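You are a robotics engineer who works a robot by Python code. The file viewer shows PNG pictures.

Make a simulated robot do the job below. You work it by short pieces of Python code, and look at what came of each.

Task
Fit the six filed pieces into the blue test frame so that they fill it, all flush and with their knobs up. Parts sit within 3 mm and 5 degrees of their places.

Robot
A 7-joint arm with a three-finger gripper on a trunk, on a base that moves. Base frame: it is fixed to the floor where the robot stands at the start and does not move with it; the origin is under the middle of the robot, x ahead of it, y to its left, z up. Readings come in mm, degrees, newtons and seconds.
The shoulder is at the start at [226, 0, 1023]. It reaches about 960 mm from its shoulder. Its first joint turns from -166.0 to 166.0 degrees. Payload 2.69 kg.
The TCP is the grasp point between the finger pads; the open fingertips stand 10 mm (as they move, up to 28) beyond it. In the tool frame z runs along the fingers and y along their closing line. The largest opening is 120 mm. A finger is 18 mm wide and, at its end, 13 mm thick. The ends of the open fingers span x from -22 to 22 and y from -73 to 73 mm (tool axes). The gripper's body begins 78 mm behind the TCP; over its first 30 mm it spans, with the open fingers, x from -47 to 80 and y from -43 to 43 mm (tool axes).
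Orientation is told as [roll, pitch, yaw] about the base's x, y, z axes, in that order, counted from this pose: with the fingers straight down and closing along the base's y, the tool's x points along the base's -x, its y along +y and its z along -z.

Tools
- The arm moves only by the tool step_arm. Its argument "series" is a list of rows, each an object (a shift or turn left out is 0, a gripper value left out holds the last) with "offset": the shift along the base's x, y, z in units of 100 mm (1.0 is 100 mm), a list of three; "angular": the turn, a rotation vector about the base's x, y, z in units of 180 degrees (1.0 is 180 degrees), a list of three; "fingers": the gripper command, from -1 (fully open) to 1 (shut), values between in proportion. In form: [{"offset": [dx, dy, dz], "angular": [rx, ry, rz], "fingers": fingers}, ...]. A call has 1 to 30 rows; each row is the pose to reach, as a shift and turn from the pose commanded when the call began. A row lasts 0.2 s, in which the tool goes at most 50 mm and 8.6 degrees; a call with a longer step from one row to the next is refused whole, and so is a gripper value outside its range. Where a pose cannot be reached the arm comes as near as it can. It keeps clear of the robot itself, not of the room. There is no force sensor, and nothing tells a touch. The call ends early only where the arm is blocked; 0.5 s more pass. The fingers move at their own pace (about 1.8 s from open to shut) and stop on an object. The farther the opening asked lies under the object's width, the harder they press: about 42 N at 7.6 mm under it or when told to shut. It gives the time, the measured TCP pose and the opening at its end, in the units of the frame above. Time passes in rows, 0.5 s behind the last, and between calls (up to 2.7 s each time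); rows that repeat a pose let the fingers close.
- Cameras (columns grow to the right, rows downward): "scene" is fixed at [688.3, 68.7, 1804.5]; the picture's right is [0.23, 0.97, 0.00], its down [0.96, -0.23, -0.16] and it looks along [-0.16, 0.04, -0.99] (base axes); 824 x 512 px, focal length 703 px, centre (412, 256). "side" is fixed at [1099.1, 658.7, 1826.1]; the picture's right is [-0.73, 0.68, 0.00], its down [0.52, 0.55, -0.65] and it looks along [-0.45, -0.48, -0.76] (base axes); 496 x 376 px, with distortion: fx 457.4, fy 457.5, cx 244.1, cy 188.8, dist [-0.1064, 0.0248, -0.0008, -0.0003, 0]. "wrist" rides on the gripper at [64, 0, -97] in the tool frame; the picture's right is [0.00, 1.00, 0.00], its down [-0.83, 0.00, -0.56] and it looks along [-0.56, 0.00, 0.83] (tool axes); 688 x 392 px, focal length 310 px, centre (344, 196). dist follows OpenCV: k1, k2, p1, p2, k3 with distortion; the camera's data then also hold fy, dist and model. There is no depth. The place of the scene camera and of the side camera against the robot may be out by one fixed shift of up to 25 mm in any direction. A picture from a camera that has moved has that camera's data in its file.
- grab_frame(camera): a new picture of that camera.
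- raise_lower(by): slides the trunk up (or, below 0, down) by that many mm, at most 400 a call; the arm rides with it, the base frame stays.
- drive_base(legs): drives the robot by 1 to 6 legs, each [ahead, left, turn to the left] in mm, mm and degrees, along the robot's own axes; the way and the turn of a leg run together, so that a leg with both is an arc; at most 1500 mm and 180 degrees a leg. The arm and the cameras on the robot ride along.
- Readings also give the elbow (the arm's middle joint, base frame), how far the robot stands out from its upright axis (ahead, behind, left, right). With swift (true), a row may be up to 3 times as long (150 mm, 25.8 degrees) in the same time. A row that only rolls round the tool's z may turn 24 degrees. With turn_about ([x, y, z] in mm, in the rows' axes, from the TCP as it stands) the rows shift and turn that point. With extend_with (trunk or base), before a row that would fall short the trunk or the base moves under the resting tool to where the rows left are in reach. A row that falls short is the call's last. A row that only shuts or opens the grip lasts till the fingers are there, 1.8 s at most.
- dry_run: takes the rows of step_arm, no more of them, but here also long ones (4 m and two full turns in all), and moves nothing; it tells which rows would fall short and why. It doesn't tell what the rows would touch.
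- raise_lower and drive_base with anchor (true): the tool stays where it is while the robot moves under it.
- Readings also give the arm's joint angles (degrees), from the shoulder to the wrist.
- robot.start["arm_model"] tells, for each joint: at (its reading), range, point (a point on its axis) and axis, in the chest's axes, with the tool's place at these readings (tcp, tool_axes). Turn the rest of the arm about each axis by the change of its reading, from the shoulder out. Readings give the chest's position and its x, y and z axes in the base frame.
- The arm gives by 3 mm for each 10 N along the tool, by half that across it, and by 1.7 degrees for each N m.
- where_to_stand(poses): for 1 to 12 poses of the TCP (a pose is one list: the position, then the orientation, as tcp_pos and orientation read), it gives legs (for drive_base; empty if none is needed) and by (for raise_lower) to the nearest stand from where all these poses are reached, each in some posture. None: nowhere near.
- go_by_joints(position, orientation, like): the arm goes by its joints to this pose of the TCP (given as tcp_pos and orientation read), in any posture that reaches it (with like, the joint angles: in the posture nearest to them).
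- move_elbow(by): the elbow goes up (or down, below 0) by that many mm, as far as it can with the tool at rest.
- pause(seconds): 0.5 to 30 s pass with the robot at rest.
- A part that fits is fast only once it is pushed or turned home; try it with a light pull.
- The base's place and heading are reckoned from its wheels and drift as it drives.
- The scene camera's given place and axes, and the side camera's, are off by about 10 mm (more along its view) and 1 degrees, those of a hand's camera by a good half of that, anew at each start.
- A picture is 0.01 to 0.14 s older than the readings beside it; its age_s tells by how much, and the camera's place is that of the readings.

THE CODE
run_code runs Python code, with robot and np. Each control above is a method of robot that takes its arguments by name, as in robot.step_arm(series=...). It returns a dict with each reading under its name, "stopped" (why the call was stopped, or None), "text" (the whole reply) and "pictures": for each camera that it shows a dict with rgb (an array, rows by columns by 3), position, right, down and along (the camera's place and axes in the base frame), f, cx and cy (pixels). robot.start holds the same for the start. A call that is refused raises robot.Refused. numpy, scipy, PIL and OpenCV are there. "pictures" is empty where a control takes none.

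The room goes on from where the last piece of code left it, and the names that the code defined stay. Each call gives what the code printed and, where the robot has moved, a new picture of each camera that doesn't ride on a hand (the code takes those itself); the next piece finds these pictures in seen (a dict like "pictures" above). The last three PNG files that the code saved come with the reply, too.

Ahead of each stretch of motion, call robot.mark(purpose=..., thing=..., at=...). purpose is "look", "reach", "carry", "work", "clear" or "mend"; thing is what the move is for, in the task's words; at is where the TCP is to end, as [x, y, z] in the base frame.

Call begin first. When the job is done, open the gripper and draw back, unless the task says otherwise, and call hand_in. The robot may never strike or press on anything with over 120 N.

Request:
begin()

```text
The code runs in /workdir/runs/start0.
clock: 0.0
tcp_pos: [477.7, -192.1, 1080.0]
orientation: [0.0, 0.1, 0.0]
width: 119.9
joint angles: [-38.1, 121.8, 55.9, 118.2, 45.6, 99.8, 85.9]
elbow: [477.5, 155.9, 1230.0]
trunk travel left (down, up): [-600.0, 13.0]
robot x, y, heading: [-3.6, -1.0, -0.2]
stands out: [554.0, 306.0, 306.0, 306.0]
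chest position: [125.7, 0.1, 1022.6]
chest axes: [[1.0, 0.0, 0.0], [0.0, 1.0, 0.0], [0.0, 0.0, 1.0]]
at 0 s; pictures: scene, side
```

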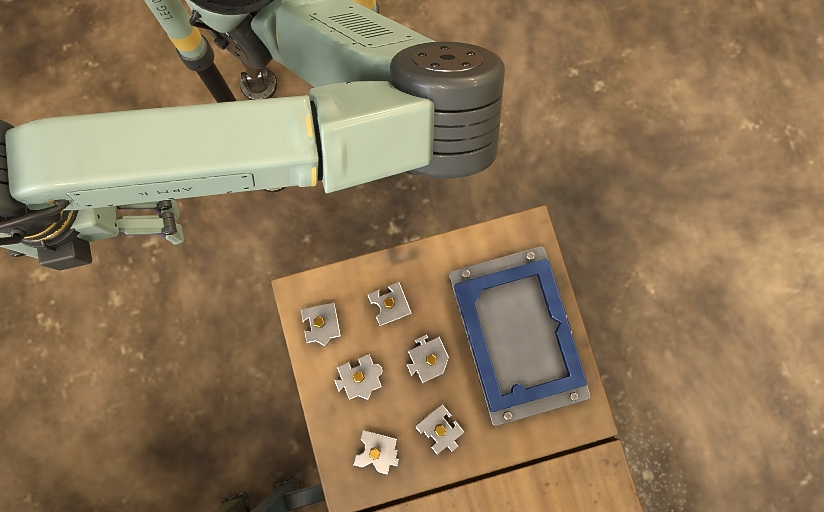

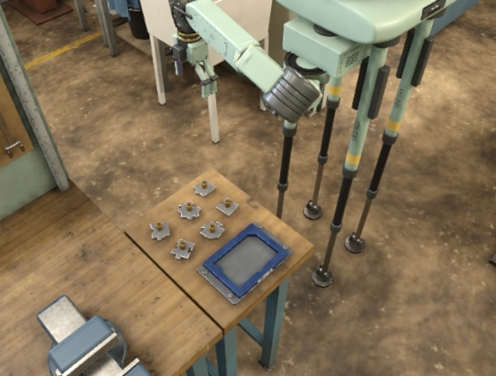

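```python
from PIL import Image
import cv2, json
st=robot.start
print(st.keys())
for k,v in st.items():
    if k!='pictures': print(k, v)
for c,p in st['pictures'].items():
    print(c,{k:(v if k!='rgb' else v.shape) for k,v in p.items()})
sc=st['pictures']['scene']['rgb']
Image.fromarray(sc[255:495,285:485]).resize((1000,1200),Image.BICUBIC).save('a.png')
Image.fromarray(sc[225:445,430:610]).resize((900,1100),Image.BICUBIC).save('b.png')
w=robot.grab_frame(camera='wrist')
print(w.keys())
p=w['pictures']['wrist']
print({k:(v if k!='rgb' else v.shape) for k,v in p.items()})
Image.fromarray(p['rgb']).save('c.png')
```

```text
dict_keys(['stopped', 'text', 'clock', 'tcp_pos', 'orientation', 'width', 'joint angles', 'elbow', 'trunk travel left (down, up)', 'robot x, y, heading', 'stands out', 'chest position', 'chest axes', 'pictures', 'arm_model'])
stopped None
text clock: 0.0
tcp_pos: [477.7, -192.1, 1080.0]
orientation: [0.0, 0.1, 0.0]
width: 119.9
joint angles: [-38.1, 121.8, 55.9, 118.2, 45.6, 99.8, 85.9]
elbow: [477.5, 155.9, 1230.0]
trunk travel left (down, up): [-600.0, 13.0]
robot x, y, heading: [-3.6, -1.0, -0.2]
stands out: [554.0, 306.0, 306.0, 306.0]
chest position: [125.7, 0.1, 1022.6]
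chest axes: [[1.0, 0.0, 0.0], [0.0, 1.0, 0.0], [0.0, 0.0, 1.0]]
clock 0.0
tcp_pos [477.7, -192.1, 1080.0]
orientation [0.0, 0.1, 0.0]
width 119.9
joint angles [-38.1, 121.8, 55.9, 118.2, 45.6, 99.8, 85.9]
elbow [477.5, 155.9, 1230.0]
trunk travel left (down, up) [-600.0, 13.0]
robot x, y, heading [-3.6, -1.0, -0.2]
stands out [554.0, 306.0, 306.0, 306.0]
chest position [125.7, 0.1, 1022.6]
chest axes [[1.0, 0.0, 0.0], [0.0, 1.0, 0.0], [0.0, 0.0, 1.0]]
arm_model {'at': [-38.13, 121.84, 55.92, 118.24, 45.55, 99.76, 85.91], 'range': [[-164.0, 164.0], [-66.0, 124.0], [-147.0, 147.0], [2.0, 147.0], [-164.0, 164.0], [-115.0, 115.0], [-172.0, 172.0]], 'point': [[100.0, 0.0, 100.0], [100.0, 0.0, 0.0], [172.2, 56.6, 57.0], [350.4, 159.4, 206.7], [367.7, 48.5, 250.6], [350.5, -192.1, 292.1], [350.4, -192.1, 222.1]], 'axis': [[0.0, 0.0, -1.0], [0.6174, -0.7867, 0.0], [0.6683, 0.5245, 0.5275], [0.6897, -0.171, -0.7037], [-0.0705, -0.983, 0.1697], [0.9974, -0.0716, -0.0001], [-0.0002, -0.0001, -1.0]], 'slides': [False, False, False, False, False, False, False], 'tcp': [350.4, -192.1, 56.7], 'tool_axes': [[-1.0, 0.0003, 0.0002], [0.0003, 1.0, -0.0001], [-0.0002, -0.0001, -1.0]]}
scene {'position': array([ 688.3,   68.7, 1804.5]), 'right': array([0.2338, 0.9723, 0.    ]), 'down': array([ 0.9597, -0.2308, -0.1606]), 'along': array([-0.1562,  0.0376, -0.987 ]), 'f': 703.4, 'cx': 412.0, 'cy': 256.0, 'age_s': 0.074, 'rgb': (512, 824, 3)}
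wrist {'position': array([ 413.8, -192.1, 1177.6]), 'right': array([-4.3e-03,  1.0e+00,  6.0e-04]), 'down': array([0.831 , 0.0033, 0.5562]), 'along': array([ 0.5562,  0.0029, -0.831 ]), 'f': 309.8, 'cx': 344.0, 'cy': 196.0, 'age_s': 0.072, 'rgb': (392, 688, 3)}
side {'position': array([1099.1,  658.7, 1826.1]), 'right': array([-0.7321,  0.6812,  0.    ]), 'down': array([ 0.5156,  0.5541, -0.6536]), 'along': array([-0.4452, -0.4785, -0.7568]), 'f': 457.4, 'cx': 244.1, 'cy': 188.8, 'fy': 457.5, 'dist': array([-0.1064,  0.0248, -0.0008, -0.0003,  0.    ]), 'model': 'radial', 'age_s': 0.083, 'rgb': (376, 496, 3)}
dict_keys(['stopped', 'text', 'taken', 'pictures'])
{'position': array([ 413.8, -192.1, 1177.6]), 'right': array([-4.3e-03,  1.0e+00,  6.0e-04]), 'down': array([0.831 , 0.0033, 0.5562]), 'along': array([ 0.5562,  0.0029, -0.831 ]), 'f': 309.8, 'cx': 344.0, 'cy': 196.0, 'age_s': 0.072, 'rgb': (392, 688, 3)}
at 0 s; pictures: a.png, b.png, c.png
```

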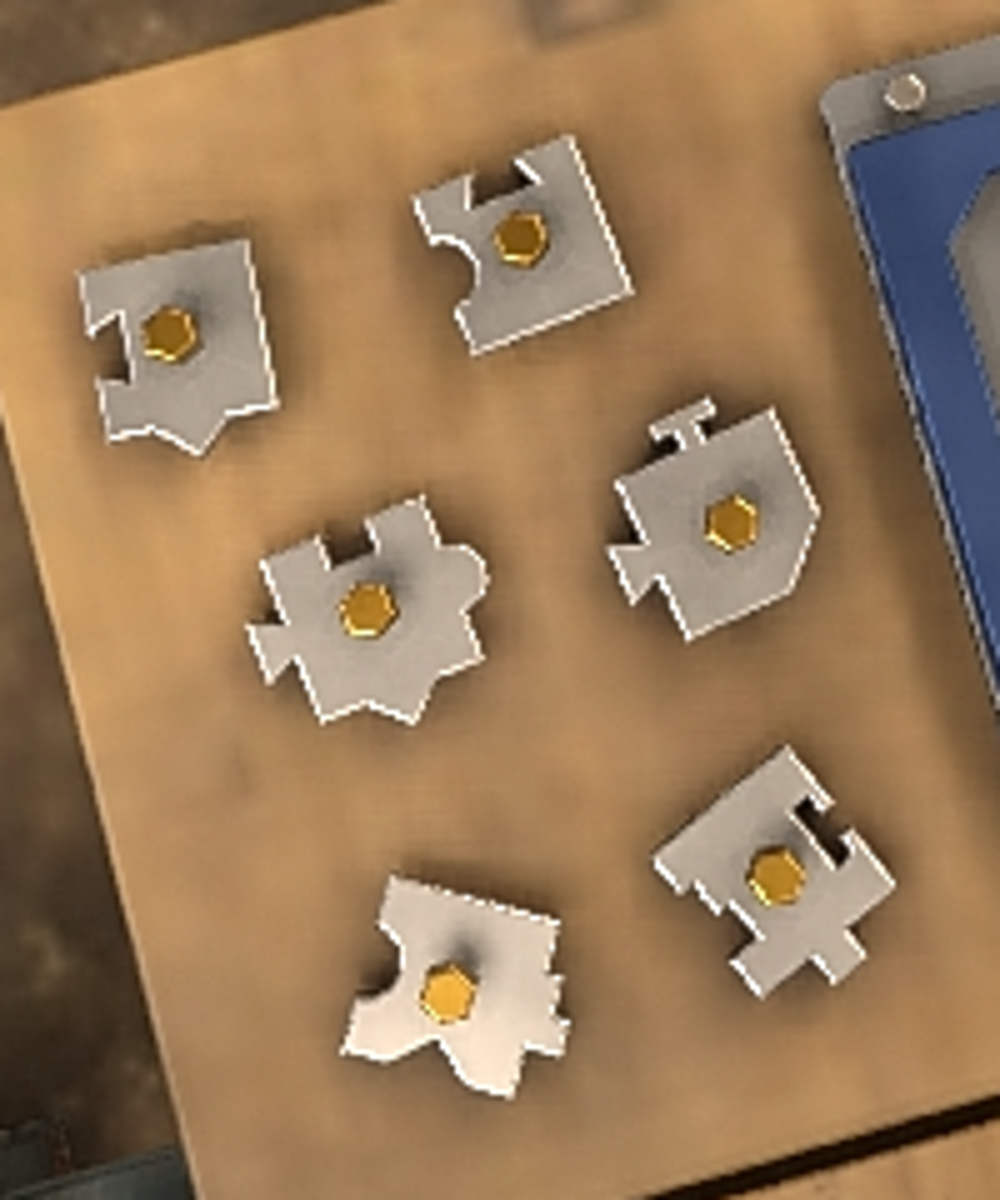

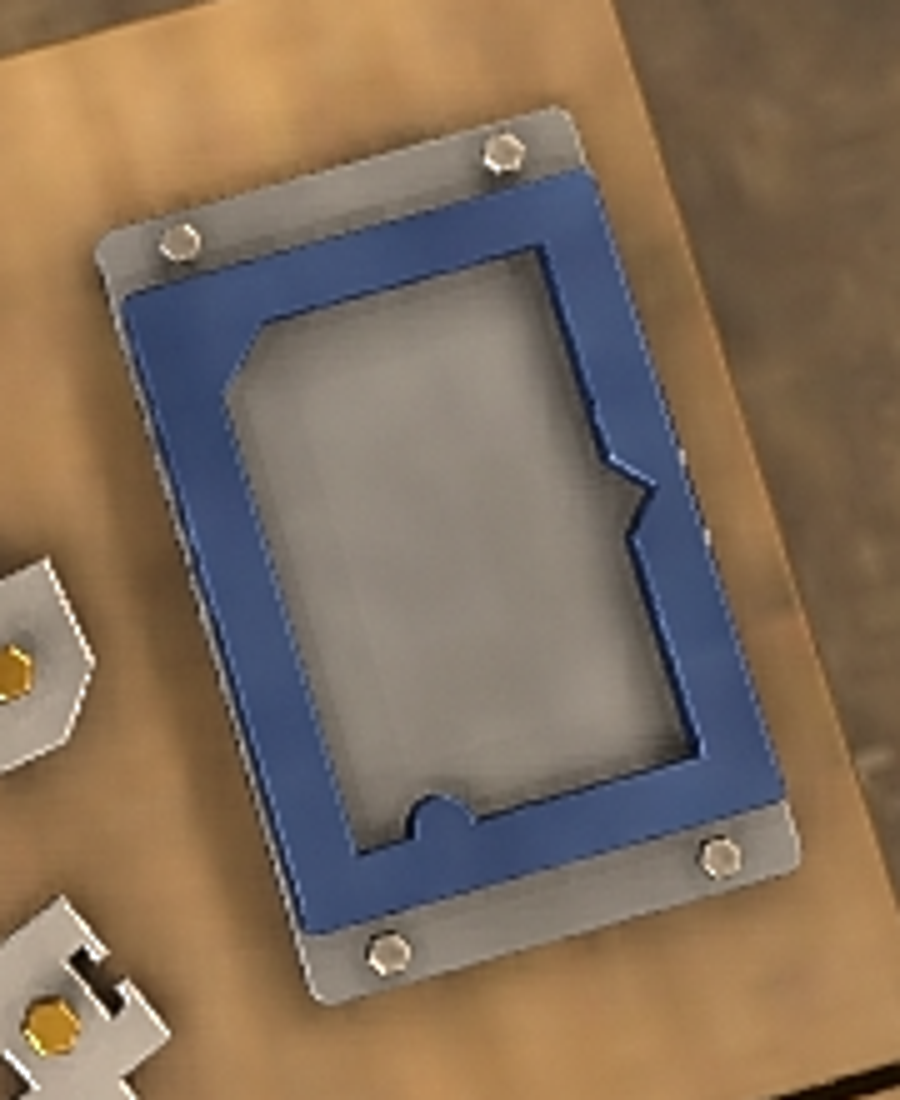

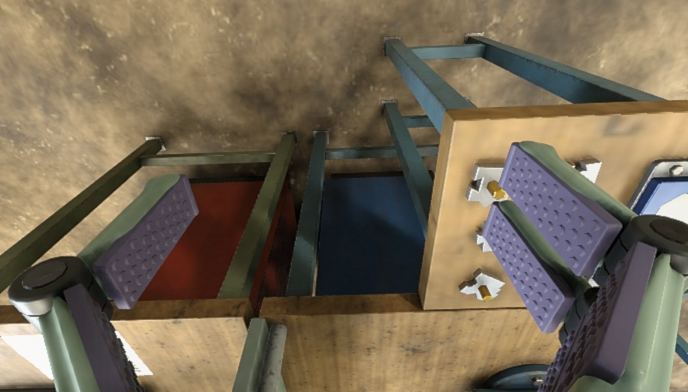

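```python
S0=st['pictures']['scene']; D0=st['pictures']['side']; W0=p
Image.fromarray(D0['rgb'][160:340,115:325]).resize((1260,1080),Image.BICUBIC).save('a.png')
Image.fromarray(W0['rgb'][90:330,400:688]).resize((1152,960),Image.BICUBIC).save('b.png')
a=[robot.grab_frame(camera='scene')['pictures']['scene']['rgb'].astype(float) for i in range(4)]
print([np.abs(a[0]-x).mean() for x in a], np.abs(a[0]-sc).mean())
```

```text
[np.float64(0.0), np.float64(0.8272108553296925), np.float64(0.8290762793284789), np.float64(0.8278919207625405)] 0.8283043524979773
at 0 s; pictures: a.png, b.png
```

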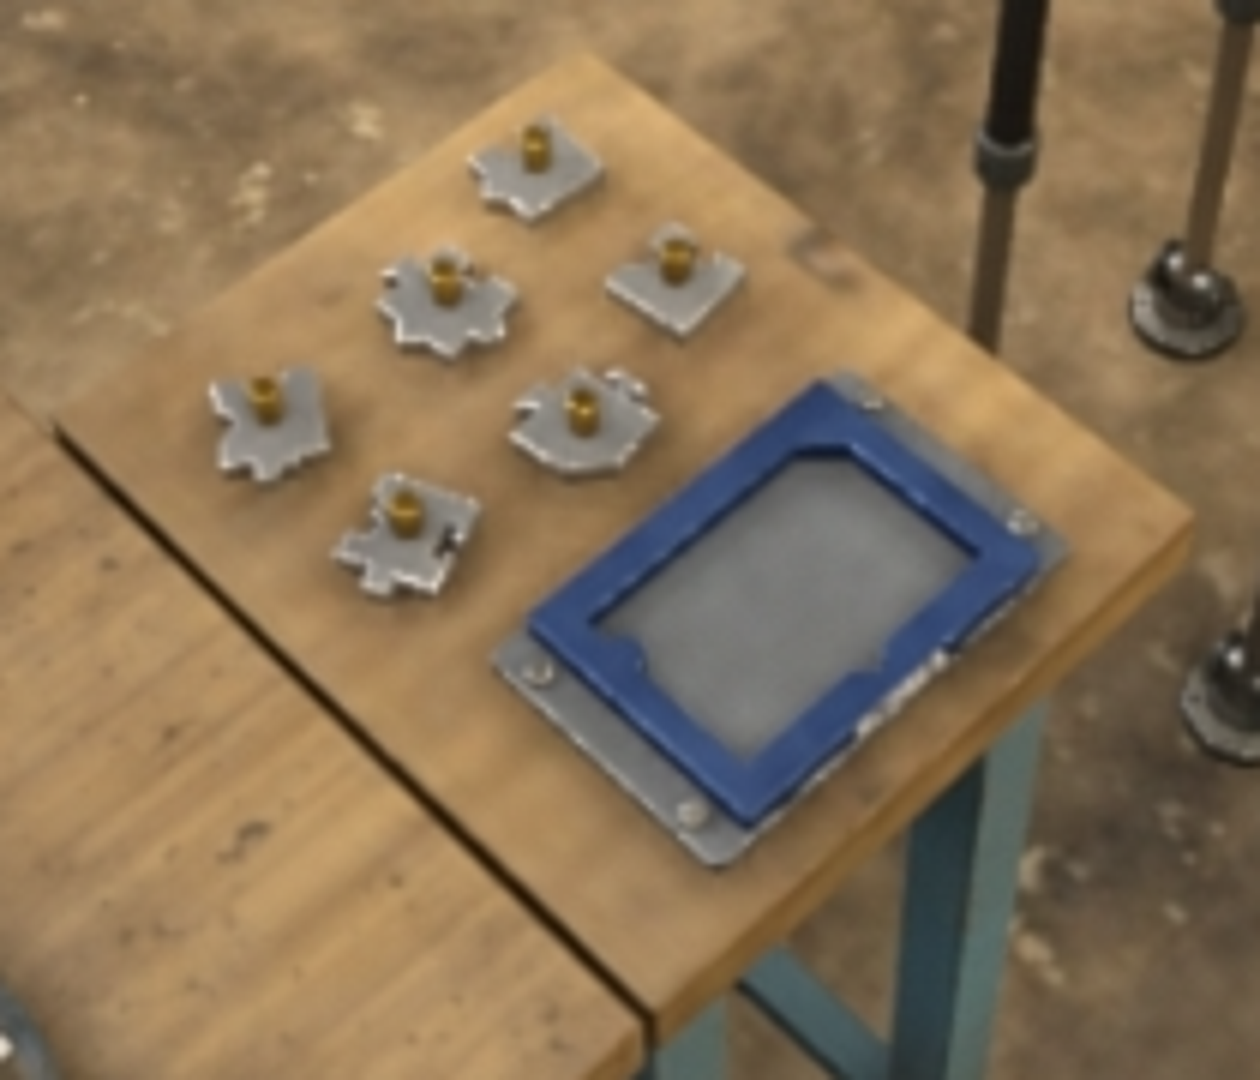

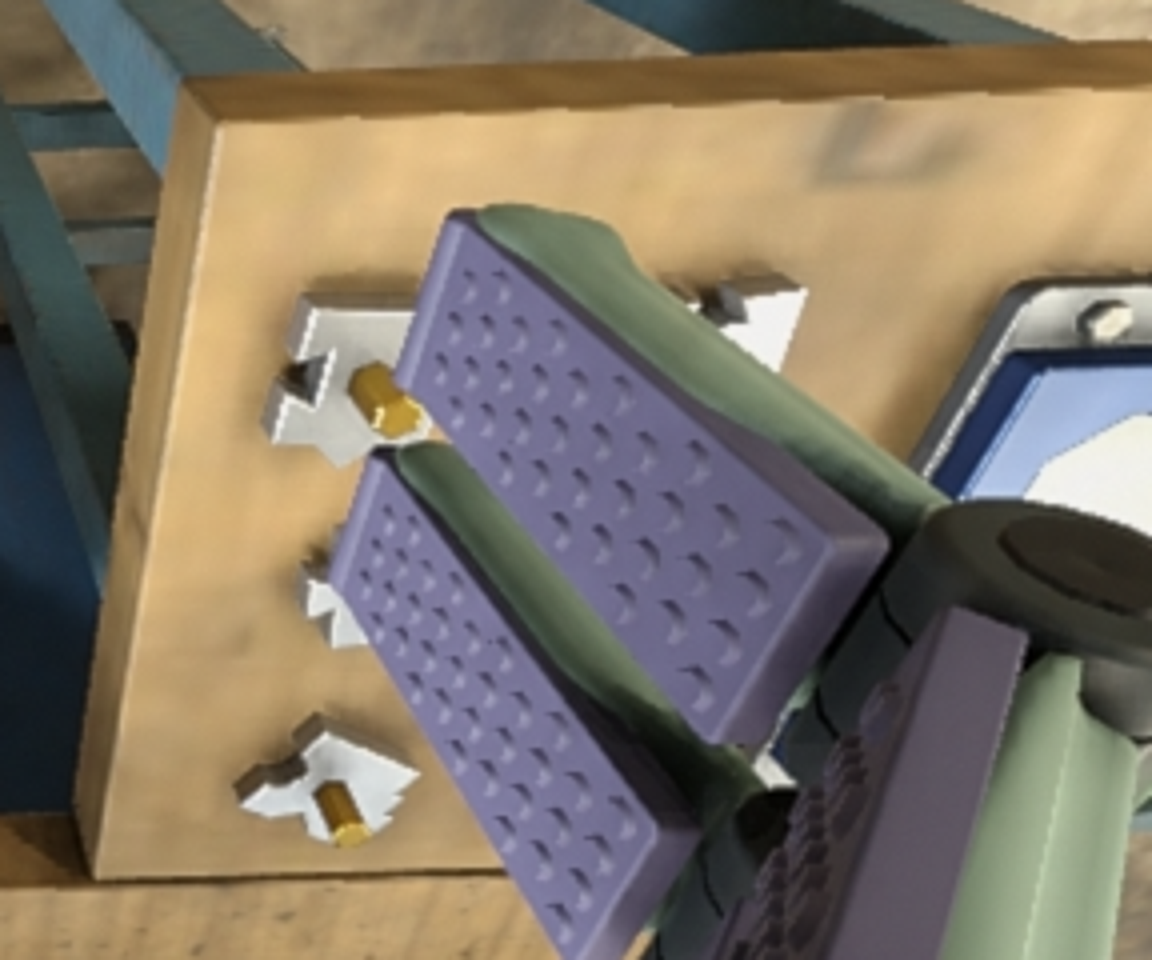

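```python
from scipy.spatial.transform import Rotation as Rot
from scipy.optimize import least_squares
def ray(c,u,v):
    u=np.atleast_1d(np.array(u,float)); v=np.atleast_1d(np.array(v,float))
    if 'dist' in c and c['dist'] is not None:
        K=np.array([[c['f'],0,c['cx']],[0,c.get('fy',c['f']),c['cy']],[0,0,1.]])
        n=cv2.undistortPoints(np.stack([u,v],-1).reshape(-1,1,2),K,np.array(c['dist'])).reshape(-1,2)
        x,y=n[:,0],n[:,1]
    else:
        x=(u-c['cx'])/c['f']; y=(v-c['cy'])/c['f']
    d=x[:,None]*c['right']+y[:,None]*c['down']+c['along']
    return d/np.linalg.norm(d,axis=1,keepdims=True)
def proj(c,P):
    P=np.atleast_2d(np.array(P,float))-c['position']
    z=P@c['along']; x=P@c['right']/z; y=P@c['down']/z
    if 'dist' in c and c['dist'] is not None:
        k1,k2,p1,p2,k3=c['dist']; r2=x*x+y*y; s=1+k1*r2+k2*r2**2+k3*r2**3
        x,y=x*s+2*p1*x*y+p2*(r2+2*x*x), y*s+p1*(r2+2*y*y)+2*p2*x*y
    return np.stack([c['cx']+c['f']*x,c['cy']+c.get('fy',c['f'])*y],-1)
def onz(c,u,v,z):
    d=ray(c,u,v); t=(z-c['position'][2])/d[:,2]
    return c['position']+d*t[:,None]
def tri(obs):
    A=np.zeros((3,3)); b=np.zeros(3)
    for c,u,v in obs:
        d=ray(c,u,v)[0]; M=np.eye(3)-np.outer(d,d); A+=M; b+=M@c['position']
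    P=np.linalg.solve(A,b)
    return P,[np.round(proj(c,P)[0]-[u,v],1) for c,u,v in obs]
sd=lambda x,y:(D0,115+x/6,160+y/6)
sa=lambda x,y:(S0,285+x/5,255+y/5)
sb=lambda x,y:(S0,430+x/5,225+y/5)
wb=lambda x,y:(W0,400+x/4,90+y/4)
np.set_printoptions(precision=2,suppress=True,linewidth=160)
for n,o in dict(c1=[(S0,272,281.5),sd(588,52)],c1w=[(S0,272,281.5),wb(218,123)],c2=[(S0,546.5,206),sd(1195,518)],c3=[(S0,619,437),sd(650,1018)],
  kA=[sa(170,334),sd(537,137)],kAw=[sa(170,334),wb(398,417)],kB=[sa(521,238),sd(677,250)],kC=[sa(369,609),sd(446,272)],kD=[sa(732,522),sd(582,398)],kE=[sa(447,993),sd(264,388)],kEw=[sa(447,993),wb(349,832)],kF=[sa(776,877),sd(405,503)],
  f1=[sb(541,247),sd(980,552)],f2=[sb(701,754),sd(745,765)],f3=[sb(358,855),sd(590,622)],
  b1=[sb(180,242),sd(868,398)],b1w=[sb(180,242),wb(1107,322)],b2=[sb(504,152),sd(1022,520)]).items():
    print(n,*tri(o))
```

```text
c1 [524.32 -93.83 827.53] [array([-0.4,  1. ]), array([ 0.5, -0.1])]
c1w [527.82 -82.28 873.78] [array([ 1.8, -2.8]), array([-3.6,  2.9])]
c2 [514.47 303.41 838.17] [array([-1.2,  3.2]), array([ 1.8, -0.6])]
c3 [839.71 314.61 842.21] [array([-0.6,  1.8]), array([ 1.1, -0.2])]
kA [599.28 -37.93 867.34] [array([-0.7,  1.7]), array([ 0.9, -0.1])]
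kAw [597.66 -29.25 903.29] [array([ 2., -3.]), array([-3.8,  2.5])]
kB [596.72  58.43 868.52] [array([-0.8,  2. ]), array([ 1.1, -0.2])]
kC [681.84  -2.3  869.01] [array([-0.6,  1.6]), array([ 0.8, -0.1])]
kD [683.03  94.95 872.8 ] [array([-0.9,  2.3]), array([ 1.3, -0.2])]
kE [781.19  -4.08 871.23] [array([-0.6,  1.5]), array([ 0.8, -0. ])]
kEw [773.52   4.02 899.37] [array([ 3.2, -3.6]), array([-3.8,  1.9])]
kF [772.97  84.98 871.82] [array([-0.6,  1.7]), array([ 0.9, -0.1])]
f1 [607.27 261.95 862.07] [array([-1.1,  3.1]), array([ 1.7, -0.4])]
f2 [746.86 268.24 861.93] [array([-0.9,  2.5]), array([ 1.5, -0.3])]
f3 [749.66 174.83 859.49] [array([-0.4,  1.2]), array([ 0.7, -0.1])]
b1 [581.79 168.66 853.04] [array([-1. ,  2.8]), array([ 1.5, -0.4])]
b1w [579.16 169.41 881.79] [array([ 0.7, -2.1]), array([-3. ,  1.8])]
b2 [579.23 260.2  855.48] [array([-1.2,  3.2]), array([ 1.8, -0.5])]
at 0 s; pictures: none, as the robot has not moved
```

```python
a=[robot.grab_frame(camera='scene')['pictures']['scene']['rgb'].astype(float) for i in range(8)]
Savg=np.mean(a,0)
def rect(c,z,x0,x1,y0,y1,s,img=None,interp=cv2.INTER_CUBIC):
    # output: columns = +y, rows = +x (as seen from above)
    ys=y0+(np.arange(int((y1-y0)*s))+.5)/s; xs=x0+(np.arange(int((x1-x0)*s))+.5)/s
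    Y,X=np.meshgrid(ys,xs)
    uv=proj(c,np.stack([X.ravel(),Y.ravel(),np.full(X.size,z)],-1)).reshape(X.shape+(2,)).astype(np.float32)
    im=(c['rgb'] if img is None else img).astype(np.float32)
    return np.clip(cv2.remap(im,uv[...,0]-.5,uv[...,1]-.5,interp),0,255).astype(np.uint8)
R=rect(S0,860,550,830,-90,310,4,Savg)
Image.fromarray(R).save('a.png')
```

```text
at 0 s; pictures: a.png
```

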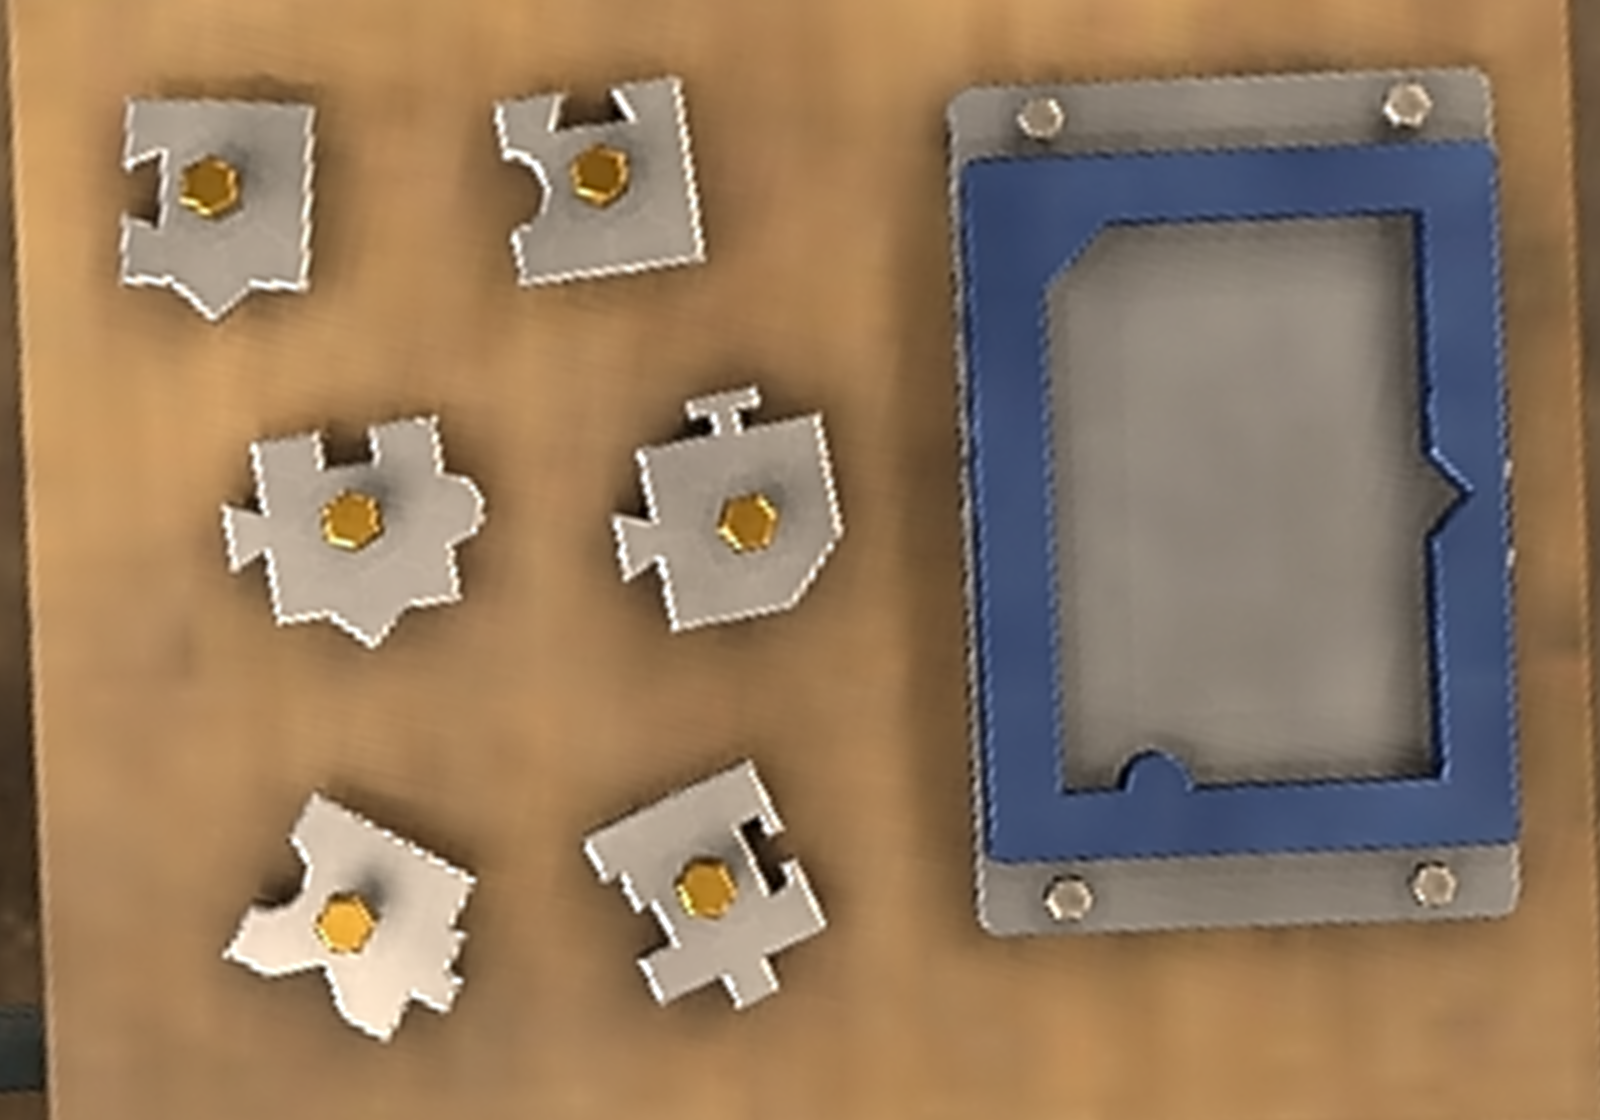

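```python
R0=np.array([[-1,0,0],[0,1,0],[0,0,-1.]])
def Rtool(o): return Rot.from_euler('xyz',o,degrees=True).as_matrix()@R0
cmd={'p':np.array(st['tcp_pos'],float),'yaw':0.0,'f':-1.0}
def fw(w): return float(np.clip(1-w/60.,-1,1))
def row(p,yaw,f=None):
    d=(np.array(p)-cmd['p'])/100; a=((yaw-cmd['yaw'])+180)%360-180
    r={'offset':[float(x) for x in d],'angular':[0,0,float(a/180)]}
    if f is not None: r['fingers']=float(f)
    return r
for P,yw in [([683,95,900],-27),([683,95,900],33),([683,95,900],-87)]:
    print(P,yw,robot.dry_run(series=[row(P,yw)])['text'])
for P in ([630,190,900],[725,243,900],[780,0,900],[600,-38,900]):
    print(P,robot.dry_run(series=[row(P,y) for y in (0,60,120,170,210,250)])['text'])
    print(P,robot.dry_run(series=[row(P,y) for y in (0,-30,-60,-90,-120)])['text'])
```

```text
[683, 95, 900] -27 every row is in reach
[683, 95, 900] 33 every row is in reach
[683, 95, 900] -87 would fall short: row 1 (row 1: joint 6, 7 at its end (1 is at the shoulder); short by 130.0 mm and 29.0 degrees; another posture of the arm reaches the last pose; with extend_with the robot looks for a place from which the rows are in reach)
[630, 190, 900] would fall short: row 5, 6 (row 5: joint 6, 7 at its end (1 is at the shoulder); short by 2.0 mm and 124.0 degrees; another posture of the arm reaches the last pose; with extend_with the robot looks for a place from which the rows are in reach)
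[630, 190, 900] would fall short: row 2, 3, 4, 5 (row 2: joint 6, 7 at its end (1 is at the shoulder); short by 0.0 mm and 4.0 degrees; another posture of the arm reaches the last pose; with extend_with the robot looks for a place from which the rows are in reach)
[725, 243, 900] would fall short: row 5, 6 (row 5: joint 7 at its end (1 is at the shoulder); short by 2.0 mm and 139.0 degrees; another posture of the arm reaches the last pose; with extend_with the robot looks for a place from which the rows are in reach)
[725, 243, 900] would fall short: row 2, 3, 4, 5 (row 2: joint 7 at its end (1 is at the shoulder); short by 0.0 mm and 18.0 degrees; another posture of the arm reaches the last pose; with extend_with the robot looks for a place from which the rows are in reach)
[780, 0, 900] would fall short: row 5, 6 (row 5: joint 7 at its end (1 is at the shoulder); short by 1.0 mm and 112.0 degrees; another posture of the arm reaches the last pose; with extend_with the robot looks for a place from which the rows are in reach)
[780, 0, 900] would fall short: row 3, 4, 5 (row 3: joint 7 at its end (1 is at the shoulder); short by 1.0 mm and 22.0 degrees; another posture of the arm reaches the last pose; with extend_with the robot looks for a place from which the rows are in reach)
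[600, -38, 900] would fall short: row 5, 6 (row 5: joint 6, 7 at its end (1 is at the shoulder); short by 1.0 mm and 84.0 degrees; another posture of the arm reaches the last pose; with extend_with the robot looks for a place from which the rows are in reach)
[600, -38, 900] would fall short: row 4, 5 (row 4: joint 6, 7 at its end (1 is at the shoulder); short by 1.0 mm and 24.0 degrees; another posture of the arm reaches the last pose; with extend_with the robot looks for a place from which the rows are in reach)
at 0 s; pictures: scene, side
```

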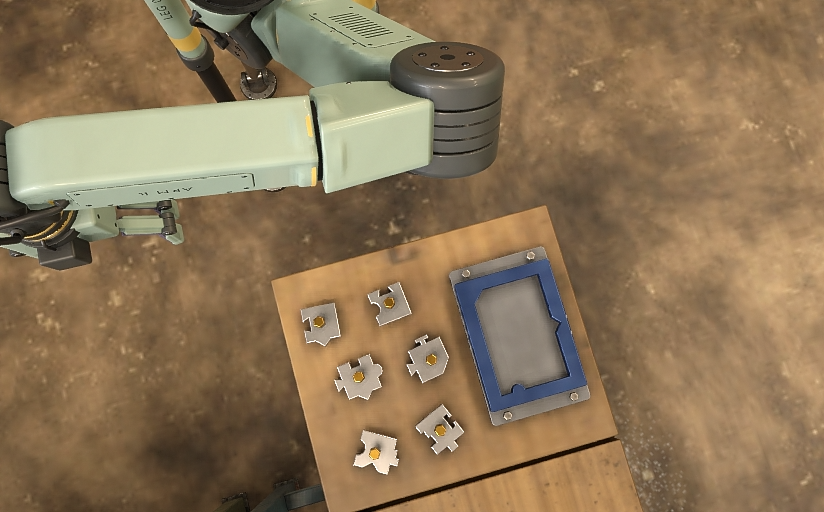

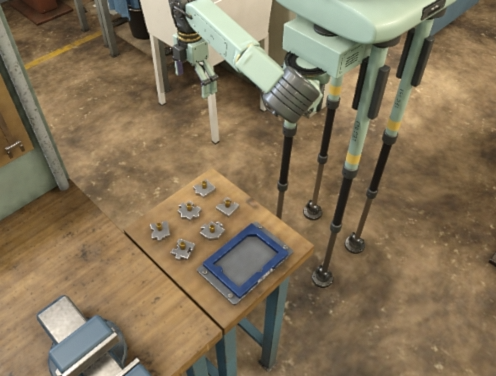

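```python
import pickle
views=[]
def row(p,yaw,f=None):
    d=(np.array(p,float)-cmd['p'])/100; a=(yaw-cmd['yaw'])
    r={'offset':[float(x) for x in d],'angular':[0,0,float(a/180)]}
    if f is not None: r['fingers']=float(f)
    return r
def send(poses):
    rows=[row(p,y,f) for p,y,f in poses]
    r=robot.step_arm(series=rows)
    cmd['p']=np.array(poses[-1][0],float); cmd['yaw']=poses[-1][1]
    if poses[-1][2] is not None: cmd['f']=poses[-1][2]
    global last; last=r
    print('cmd',cmd['p'],round(cmd['yaw'],2),'| meas',r['tcp_pos'],r['orientation'],'w',r['width'],'stopped',r['stopped'],'t',r['clock'],'J',r['joint angles'])
    return r
def line(p,yaw=None,f=None,step=40,astep=8.0,n=None):
    p=np.array(p,float); yaw=cmd['yaw'] if yaw is None else yaw
    L=np.linalg.norm(p-cmd['p']); A=abs(yaw-cmd['yaw'])
    if n is None: n=max(1,int(np.ceil(max(L/step,A/astep))))
    return [(cmd['p']+(p-cmd['p'])*i/n,cmd['yaw']+(yaw-cmd['yaw'])*i/n,f) for i in range(1,n+1)]
def snap(name,n=3):
    ps=[robot.grab_frame(camera='wrist')['pictures']['wrist'] for i in range(n)]
    v=dict(ps[-1]); v['rgb']=np.mean([q['rgb'].astype(float) for q in ps],0)
    v['name']=name; v['tcp']=np.array(last['tcp_pos']); v['ori']=np.array(last['orientation']); v['w']=last['width']; v['cp']=cmd['p'].copy(); v['cyaw']=cmd['yaw']; v['J']=last['joint angles']
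    v['poses']=[(q['position'],q['along']) for q in ps]
    views.append(v); return v
def show(v,fn='a.png',s=2,box=None):
    im=np.clip(v['rgb'],0,255).astype(np.uint8)
    if box: im=im[box[1]:box[3],box[0]:box[2]]
    Image.fromarray(im).resize((int(im.shape[1]*s),int(im.shape[0]*s)),Image.BICUBIC).save(fn)
last=st; v0=snap('start')
robot.mark(purpose='reach',thing='filed piece with the cut corner',at=[683,95,900])
r=send(line([600,-10,1020],-8))
print(r['text'])
v1=snap('in1'); show(v1); print(v1['poses'])
```

```text
cmd [ 600.  -10. 1020.] -8.0 | meas [600.9, -7.9, 1021.6] [-0.2, 0.0, -8.2] w 119.9 stopped None t 1.9 J [-61.3, 107.2, 62.9, 116.0, 61.6, 105.0, 125.4]
clock: 1.9
tcp_pos: [600.9, -7.9, 1021.6]
orientation: [-0.2, 0.0, -8.2]
width: 119.9
joint angles: [-61.3, 107.2, 62.9, 116.0, 61.6, 105.0, 125.4]
elbow: [416.0, 283.5, 1146.6]
joints allow a turn about the tool's z of: [50.0, -70.0]
trunk travel left (down, up): [-600.0, 13.0]
robot x, y, heading: [-3.6, -1.0, -0.2]
stands out: [650.0, 306.0, 347.0, 306.0]
chest position: [126.4, -1.1, 1025.1]
chest axes: [[1.0, 0.0, 0.0002], [0.0, 1.0, 0.0001], [-0.0002, -0.0001, 1.0]]
[(array([ 537.3,    0.7, 1119.2]), array([ 0.55, -0.08, -0.83])), (array([ 537.3,    0.7, 1119.2]), array([ 0.55, -0.08, -0.83])), (array([ 537.3,    0.7, 1119.2]), array([ 0.55, -0.08, -0.83]))]
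at 2 s; pictures: scene, side, a.png
```

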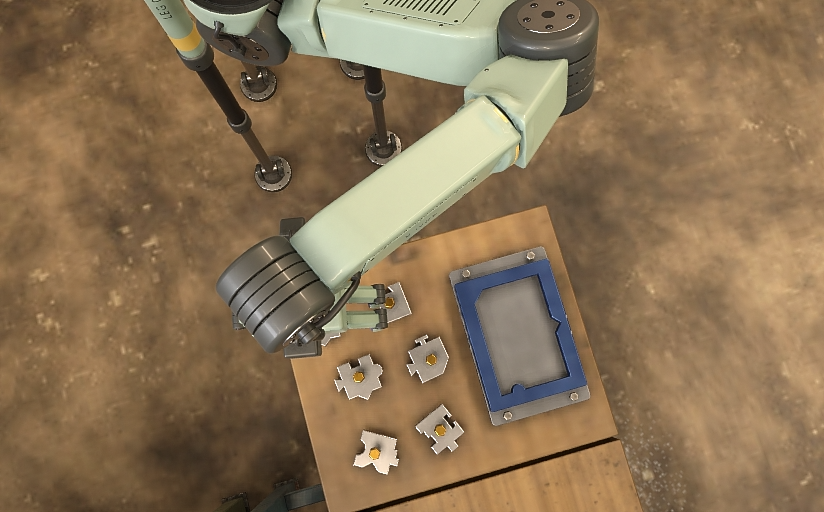

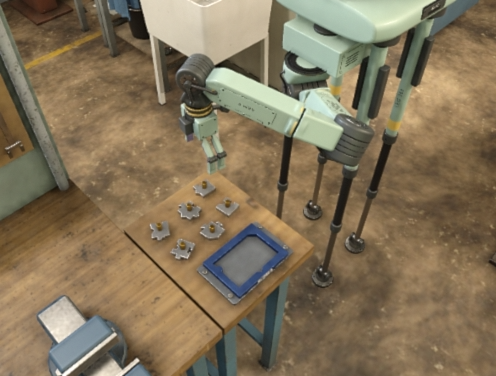

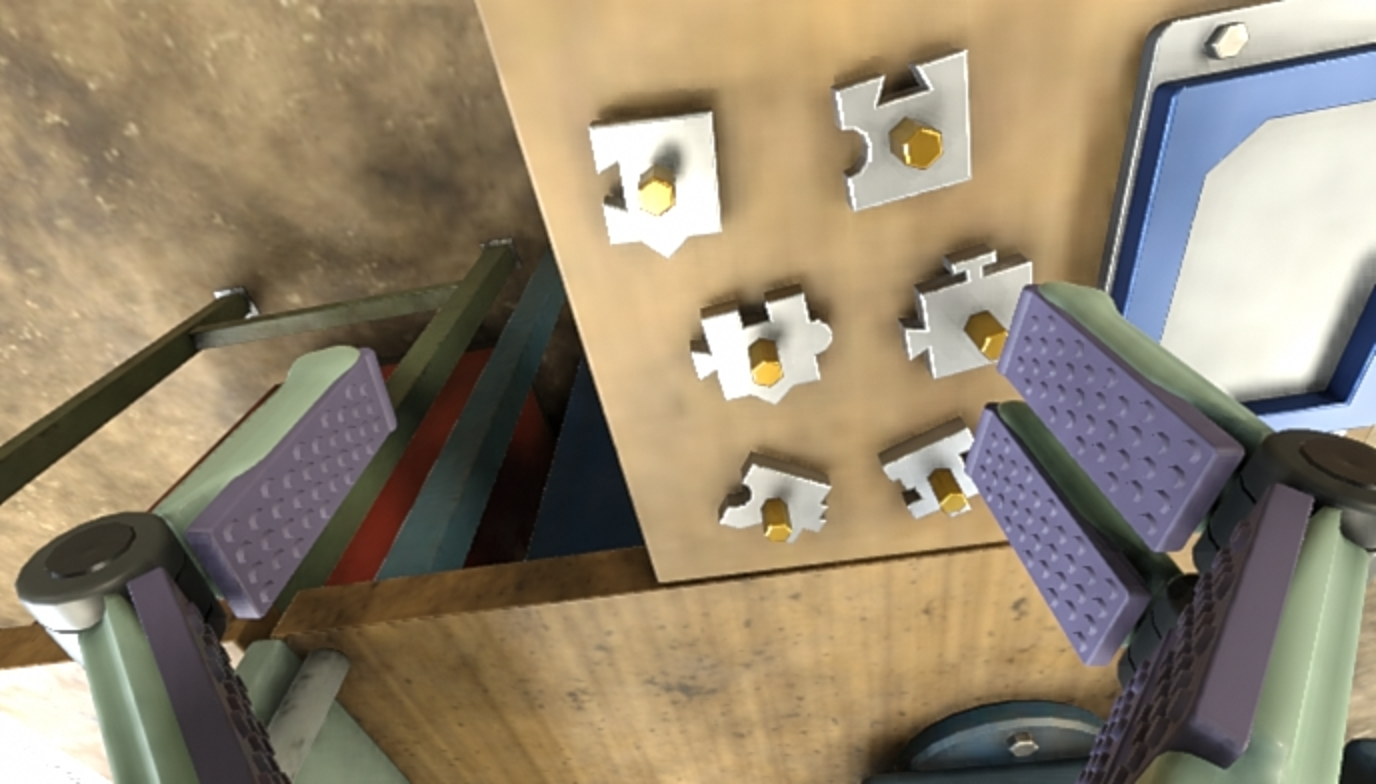

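```python
w1=lambda x,y:(v1,x/2,y/2)
for n,o in dict(kA=[wb(398,417),w1(657,197)],kE=[wb(349,832),w1(777,529)],b1=[wb(1107,322),w1(1230,40)],A_tl=[wb(311,308),w1(590,127)],B_tr=[wb(807,290),w1(967,50)],E_r=[wb(420,773),w1(831,487)],E_l=[wb(241,806),w1(720,524)],tc=[wb(95,878),w1(659,582)]).items():
    print(n,*tri(o))
am=st['arm_model']
def fk(J,chestp=None,chesta=None):
    R=np.eye(3); t=np.zeros(3)
    for j,a0,pt,ax in zip(J,am['at'],am['point'],am['axis']):
        ax=np.array(ax)/np.linalg.norm(ax); Rj=Rot.from_rotvec(ax*np.radians(j-a0)).as_matrix(); pt=np.array(pt)
        t=t+R@(pt-Rj@pt); R=R@Rj
    return R@np.array(am['tcp'])+t, R@np.array(am['tool_axes']).T
for r_ in (st,last):
    p_,R_=fk(r_['joint angles']); print(p_+r_['chest position'],r_['tcp_pos'],Rot.from_matrix(R_@R0.T).as_euler('xyz',degrees=True))
for v in views:
    Rt=Rtool(v['ori']); print(Rt.T@(v['position']-v['tcp']), Rt.T@v['right'],Rt.T@v['along'])
```

```text
kA [600.56 -20.06 893.59] [array([ 0.2, -0.2]), array([-0.2,  0.5])]
kE [777.15  12.98 892.6 ] [array([ 0.1, -0.4]), array([-0.1,  0.6])]
b1 [580.54 181.71 874.2 ] [array([ 1.2, -0.4]), array([-1.6,  1.3])]
A_tl [577.45 -42.33 873.56] [array([ 0.3, -0.4]), array([-0.2,  0.7])]
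B_tr [571.1   93.01 873.81] [array([ 0.7, -0.4]), array([-0.7,  1. ])]
E_r [769.56  44.37 873.1 ] [array([ 0. , -0.1]), array([-0. ,  0.2])]
E_l [788.54 -16.92 873.02] [array([0. , 0.1]), array([-0. , -0.1])]
tc [844.42 -60.97 863.08] [array([ 0. , -0.2]), array([-0. ,  0.3])]
[ 476.35 -192.06 1079.51] [477.7, -192.1, 1080.0] [-0.03 -0.01 -0.01]
[ 601.45  -10.26 1021.69] [600.9, -7.9, 1021.6] [-0.22  0.05 -8.16]
[ 64.07   0.   -97.49] [ 0.  1. -0.] [-0.56  0.    0.83]
[ 64.18  -0.9  -97.6 ] [ 0.  1. -0.] [-0.55  0.    0.83]
at 2 s; pictures: none, as the robot has not moved
```

```python
r=send(line([662,85,975],18,step=32))
v2=snap('in2'); show(v2)
```

```text
cmd [662.  85. 975.] 18.0 | meas [659.7, 84.1, 975.8] [-0.2, 0.0, 18.0] w 119.9 stopped None t 3.2 J [-67.7, 104.2, 71.7, 108.0, 70.3, 102.2, 117.3]
at 3 s; pictures: scene, side, a.png
```

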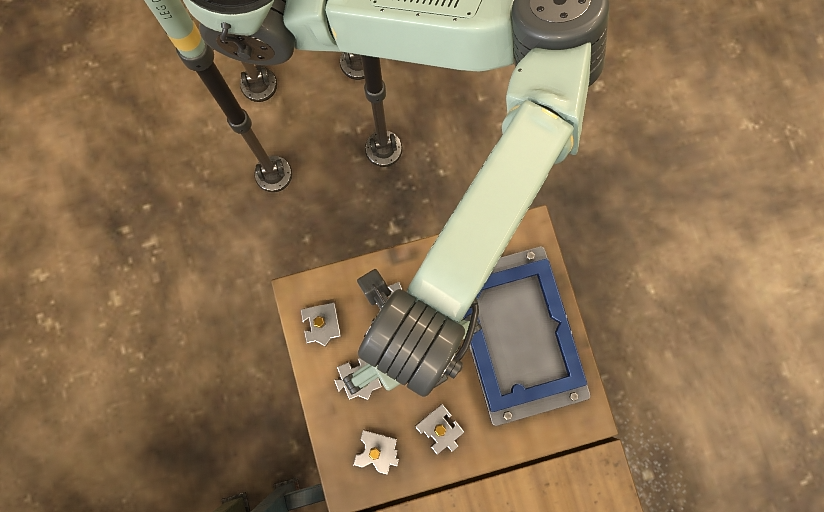

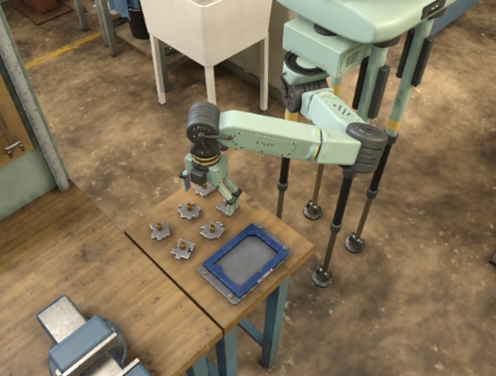

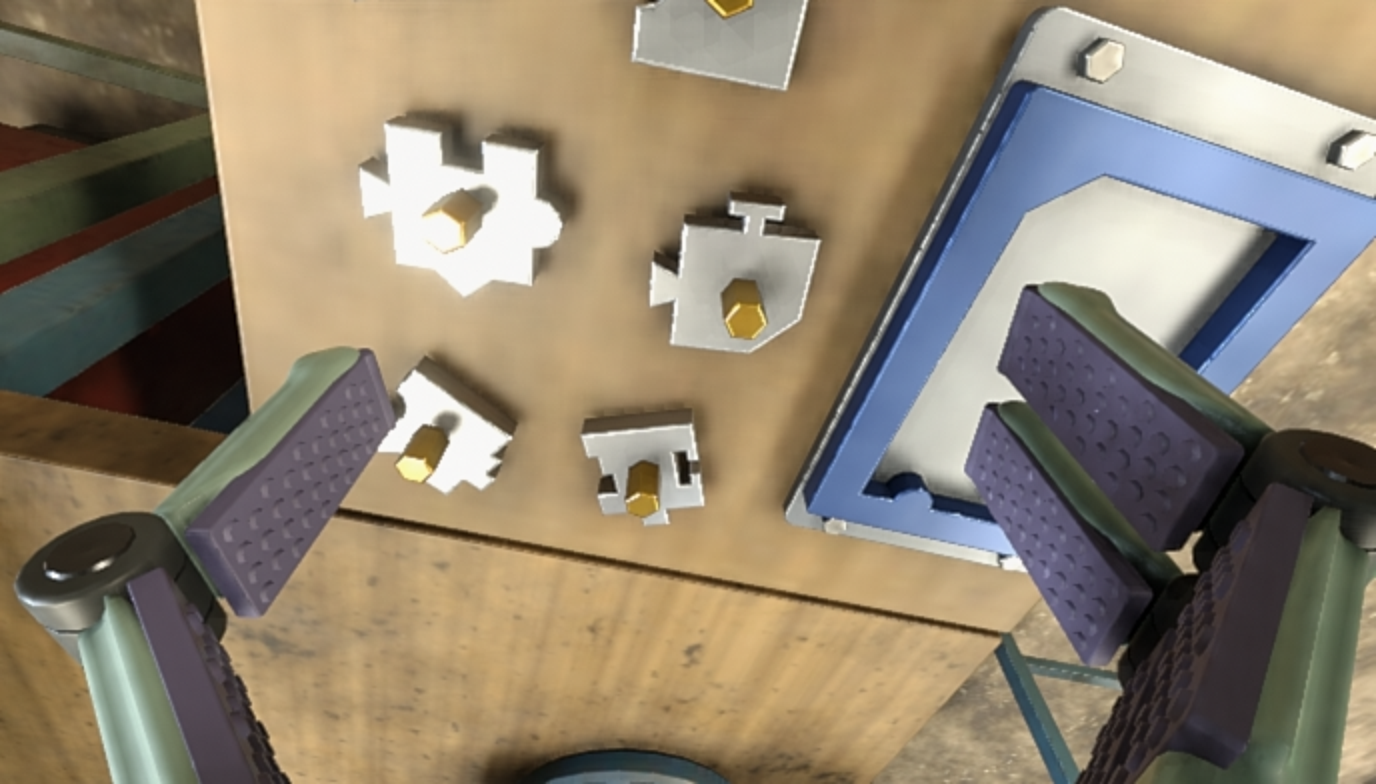

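```python
w2=lambda x,y:(v2,x/2,y/2)
Sv=dict(S0); Sv['rgb']=Savg; Sv['name']='scene'
ss=lambda x,y:(Sv,285+x/5,255+y/5)
st_=lambda x,y:(Sv,430+x/5,225+y/5)
wb=lambda x,y:(v0,400+x/4,90+y/4)
OBS=dict(
 kA=[wb(398,417),w1(657,197),ss(170,334)], kB=[w1(922,148),ss(521,238)], kC=[w1(767,372),w2(446,233),ss(369,609)], kD=[w2(745,321),ss(732,522)],
 kE=[wb(349,832),w1(777,529),w2(415,467),ss(447,993)], kF=[w1(953,502),w2(642,504),ss(776,877)],
 b1=[wb(1107,322),w1(1230,40),w2(1105,60),st_(180,242)], b2=[w2(1358,150),st_(504,152)],
 pA1=[wb(311,308),w1(590,127),ss(80,273)], pA2=[w1(712,112),ss(248,240)], pA3=[w1(668,257),wb(341,466),ss(202,457)],
 pB1=[wb(807,290),w1(967,50),ss(572,135)], pB2=[w1(970,178),w2(786,89),ss(634,293)], pB3=[w1(854,211),w2(632,60),ss(474,355)],
 pC1=[w1(776,404),w2(465,296),ss(416,725)], pC2=[w1(702,317),w2(385,123),ss(260,562)],
 pD1=[w1(915,292),w2(684,224),ss(615,482)], pD2=[w1(934,378),w2(670,344),ss(690,641)], pD3=[w1(1032,263),w2(820,239),ss(773,407)],
 pE1=[wb(420,773),w1(831,487),w2(513,437),ss(559,920)], pF1=[w1(882,465),w2(582,435),ss(652,860)], pF2=[w2(693,423),ss(788,745)],
 f1=[w1(1269,118),w2(1105,175),st_(265,321)], f2=[w1(1208,173),w2(1026,212),st_(224,399)], f3=[w2(1314,241),st_(541,247)], f4=[w2(863,493),st_(358,855)],
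 t1=[wb(95,878),w1(659,582)], t2=[wb(218,123),(Sv,272,281.5)], t3=[w2(1001,632),(Sv,619,437)])
names=list(OBS)
# camera in tool: nominal given
Cp0=np.array([64.1,0,-97.5]); a_=np.radians(33.75)
CR0=np.array([[0,1,0],[-np.cos(a_),0,-np.sin(a_)],[-np.sin(a_),0,np.cos(a_)]]).T  # cols right, down, along in tool
def mkcam(p,R,base): return dict(base,position=p,right=R[:,0],down=R[:,1],along=R[:,2])
def wcam(v,he,d):
    Rt=Rot.from_rotvec(np.radians(d[3:])).as_matrix()@Rtool([0,0,v['cyaw']])
    return mkcam(v['cp']+d[:3]+Rt@(Cp0+he[:3]),Rt@Rot.from_rotvec(np.radians(he[3:])).as_matrix()@CR0,v)
def scam(s):
    R=np.stack([S0['right'],S0['down'],S0['along']],1)
    return mkcam(S0['position']+s[:3],Rot.from_rotvec(np.radians(s[3:])).as_matrix()@R,Sv)
def unpack(x):
    return x[:6],x[6:12],x[12:12+6*3].reshape(-1,6),x[30:33],x[33:].reshape(-1,3)
def res(x):
    he,s,ds,zs,P=unpack(x)
    cams={v['name']:wcam(v,he,d) for v,d in zip(views,ds)}; cams['scene']=scam(s)
    out=[]
    for n,Pt in zip(names,P):
        for c,u,v in OBS[n]: out+=list((proj(cams[c['name']],Pt)[0]-[u,v])/0.4)
        if n[0] in 'kpf': out.append((Pt[2]-zs['kpf'.index(n[0])])/0.05)
    out+=list(he[:3]/3.5)+list(he[3:]/0.4)+list(s[:3]/20)+list(s[3:]/1)
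    for v,d in zip(views,ds):
        out+=list(d[:3]/0.8)+list((v['cp']+d[:3]-v['tcp'])/1.3)+list((d[3:]-(v['ori']-[0,0,v['cyaw']]))/0.12)
    return np.array(out)
x0=np.concatenate([np.zeros(30),[893,873,878],np.array([tri(OBS[n])[0] for n in names]).ravel()])
sol=least_squares(res,x0); he,s_,ds,zs,P=unpack(sol.x)
print('he',he,'scene',s_,'\nds',ds,'\nzs',zs,'cost',sol.cost,len(sol.fun)-len(x0))
cov=np.linalg.inv(sol.jac.T@sol.jac); print(np.sqrt(np.diag(cov))[:33])
for n,Pt in zip(names,P): print(n,Pt)
cams={v['name']:wcam(v,he,d) for v,d in zip(views,ds)}; cams['scene']=scam(s_)
Image.fromarray(rect(cams['in1'],zs[1],560,810,-55,150,6)).save('a.png')
Image.fromarray(rect(cams['in2'],zs[1],560,810,-55,150,6)).save('b.png')
Image.fromarray(rect(cams['scene'],zs[1],560,810,-55,150,6)).save('c.png')
```

```text
he [ 4.53  3.12 -0.09 -0.02 -0.2  -0.1 ] scene [-2.37 10.94 -2.52  0.33  0.08  0.19] 
ds [[-0.07  0.    0.29  0.02  0.09  0.06]
 [ 0.55  0.97  0.51 -0.27  0.   -0.18]
 [-0.86 -0.66 -0.14 -0.16  0.   -0.08]] 
zs [893.9  874.15 882.1 ] cost 55.88999129631782 103
[2.05 2.06 3.45 0.16 0.15 0.2  9.26 7.35 4.68 0.45 0.57 0.21 0.65 0.66 0.61 0.1  0.1  0.09 0.6  0.61 0.48 0.1  0.1  0.08 0.64 0.64 0.53 0.11 0.1  0.09 3.6
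 3.61 3.65]
kA [597.08 -17.15 893.9 ]
kB [593.36  76.12 893.9 ]
kC [677.23  17.3  893.9 ]
kD [677.08 112.15 893.9 ]
kE [773.46  15.49 893.9 ]
kF [765.37 102.45 893.91]
b1 [577.37 184.19 874.36]
b2 [573.59 274.98 873.06]
pA1 [573.98 -39.26 874.15]
pA2 [575.29   5.98 874.15]
pA3 [627.87 -18.2  874.15]
pB1 [567.89  95.58 874.15]
pB2 [612.28 101.51 874.15]
pB3 [618.86  57.16 874.15]
pC1 [707.87  20.82 874.15]
pC2 [657.71  -8.67 874.15]
pD1 [659.09  84.96 874.14]
pD2 [703.68  94.72 874.15]
pD3 [650.53 130.19 874.15]
pE1 [765.02  46.46 874.16]
pF1 [754.96  72.86 874.15]
pF2 [735.3  113.74 874.15]
f1 [603.4  200.11 882.1 ]
f2 [620.35 184.65 882.1 ]
f3 [600.12 276.53 882.1 ]
f4 [742.25 190.1  882.1 ]
t1 [840.63 -58.69 864.44]
t2 [525.84 -71.15 860.18]
t3 [830.81 327.75 858.74]
at 3 s; pictures: a.png, b.png, c.png
```

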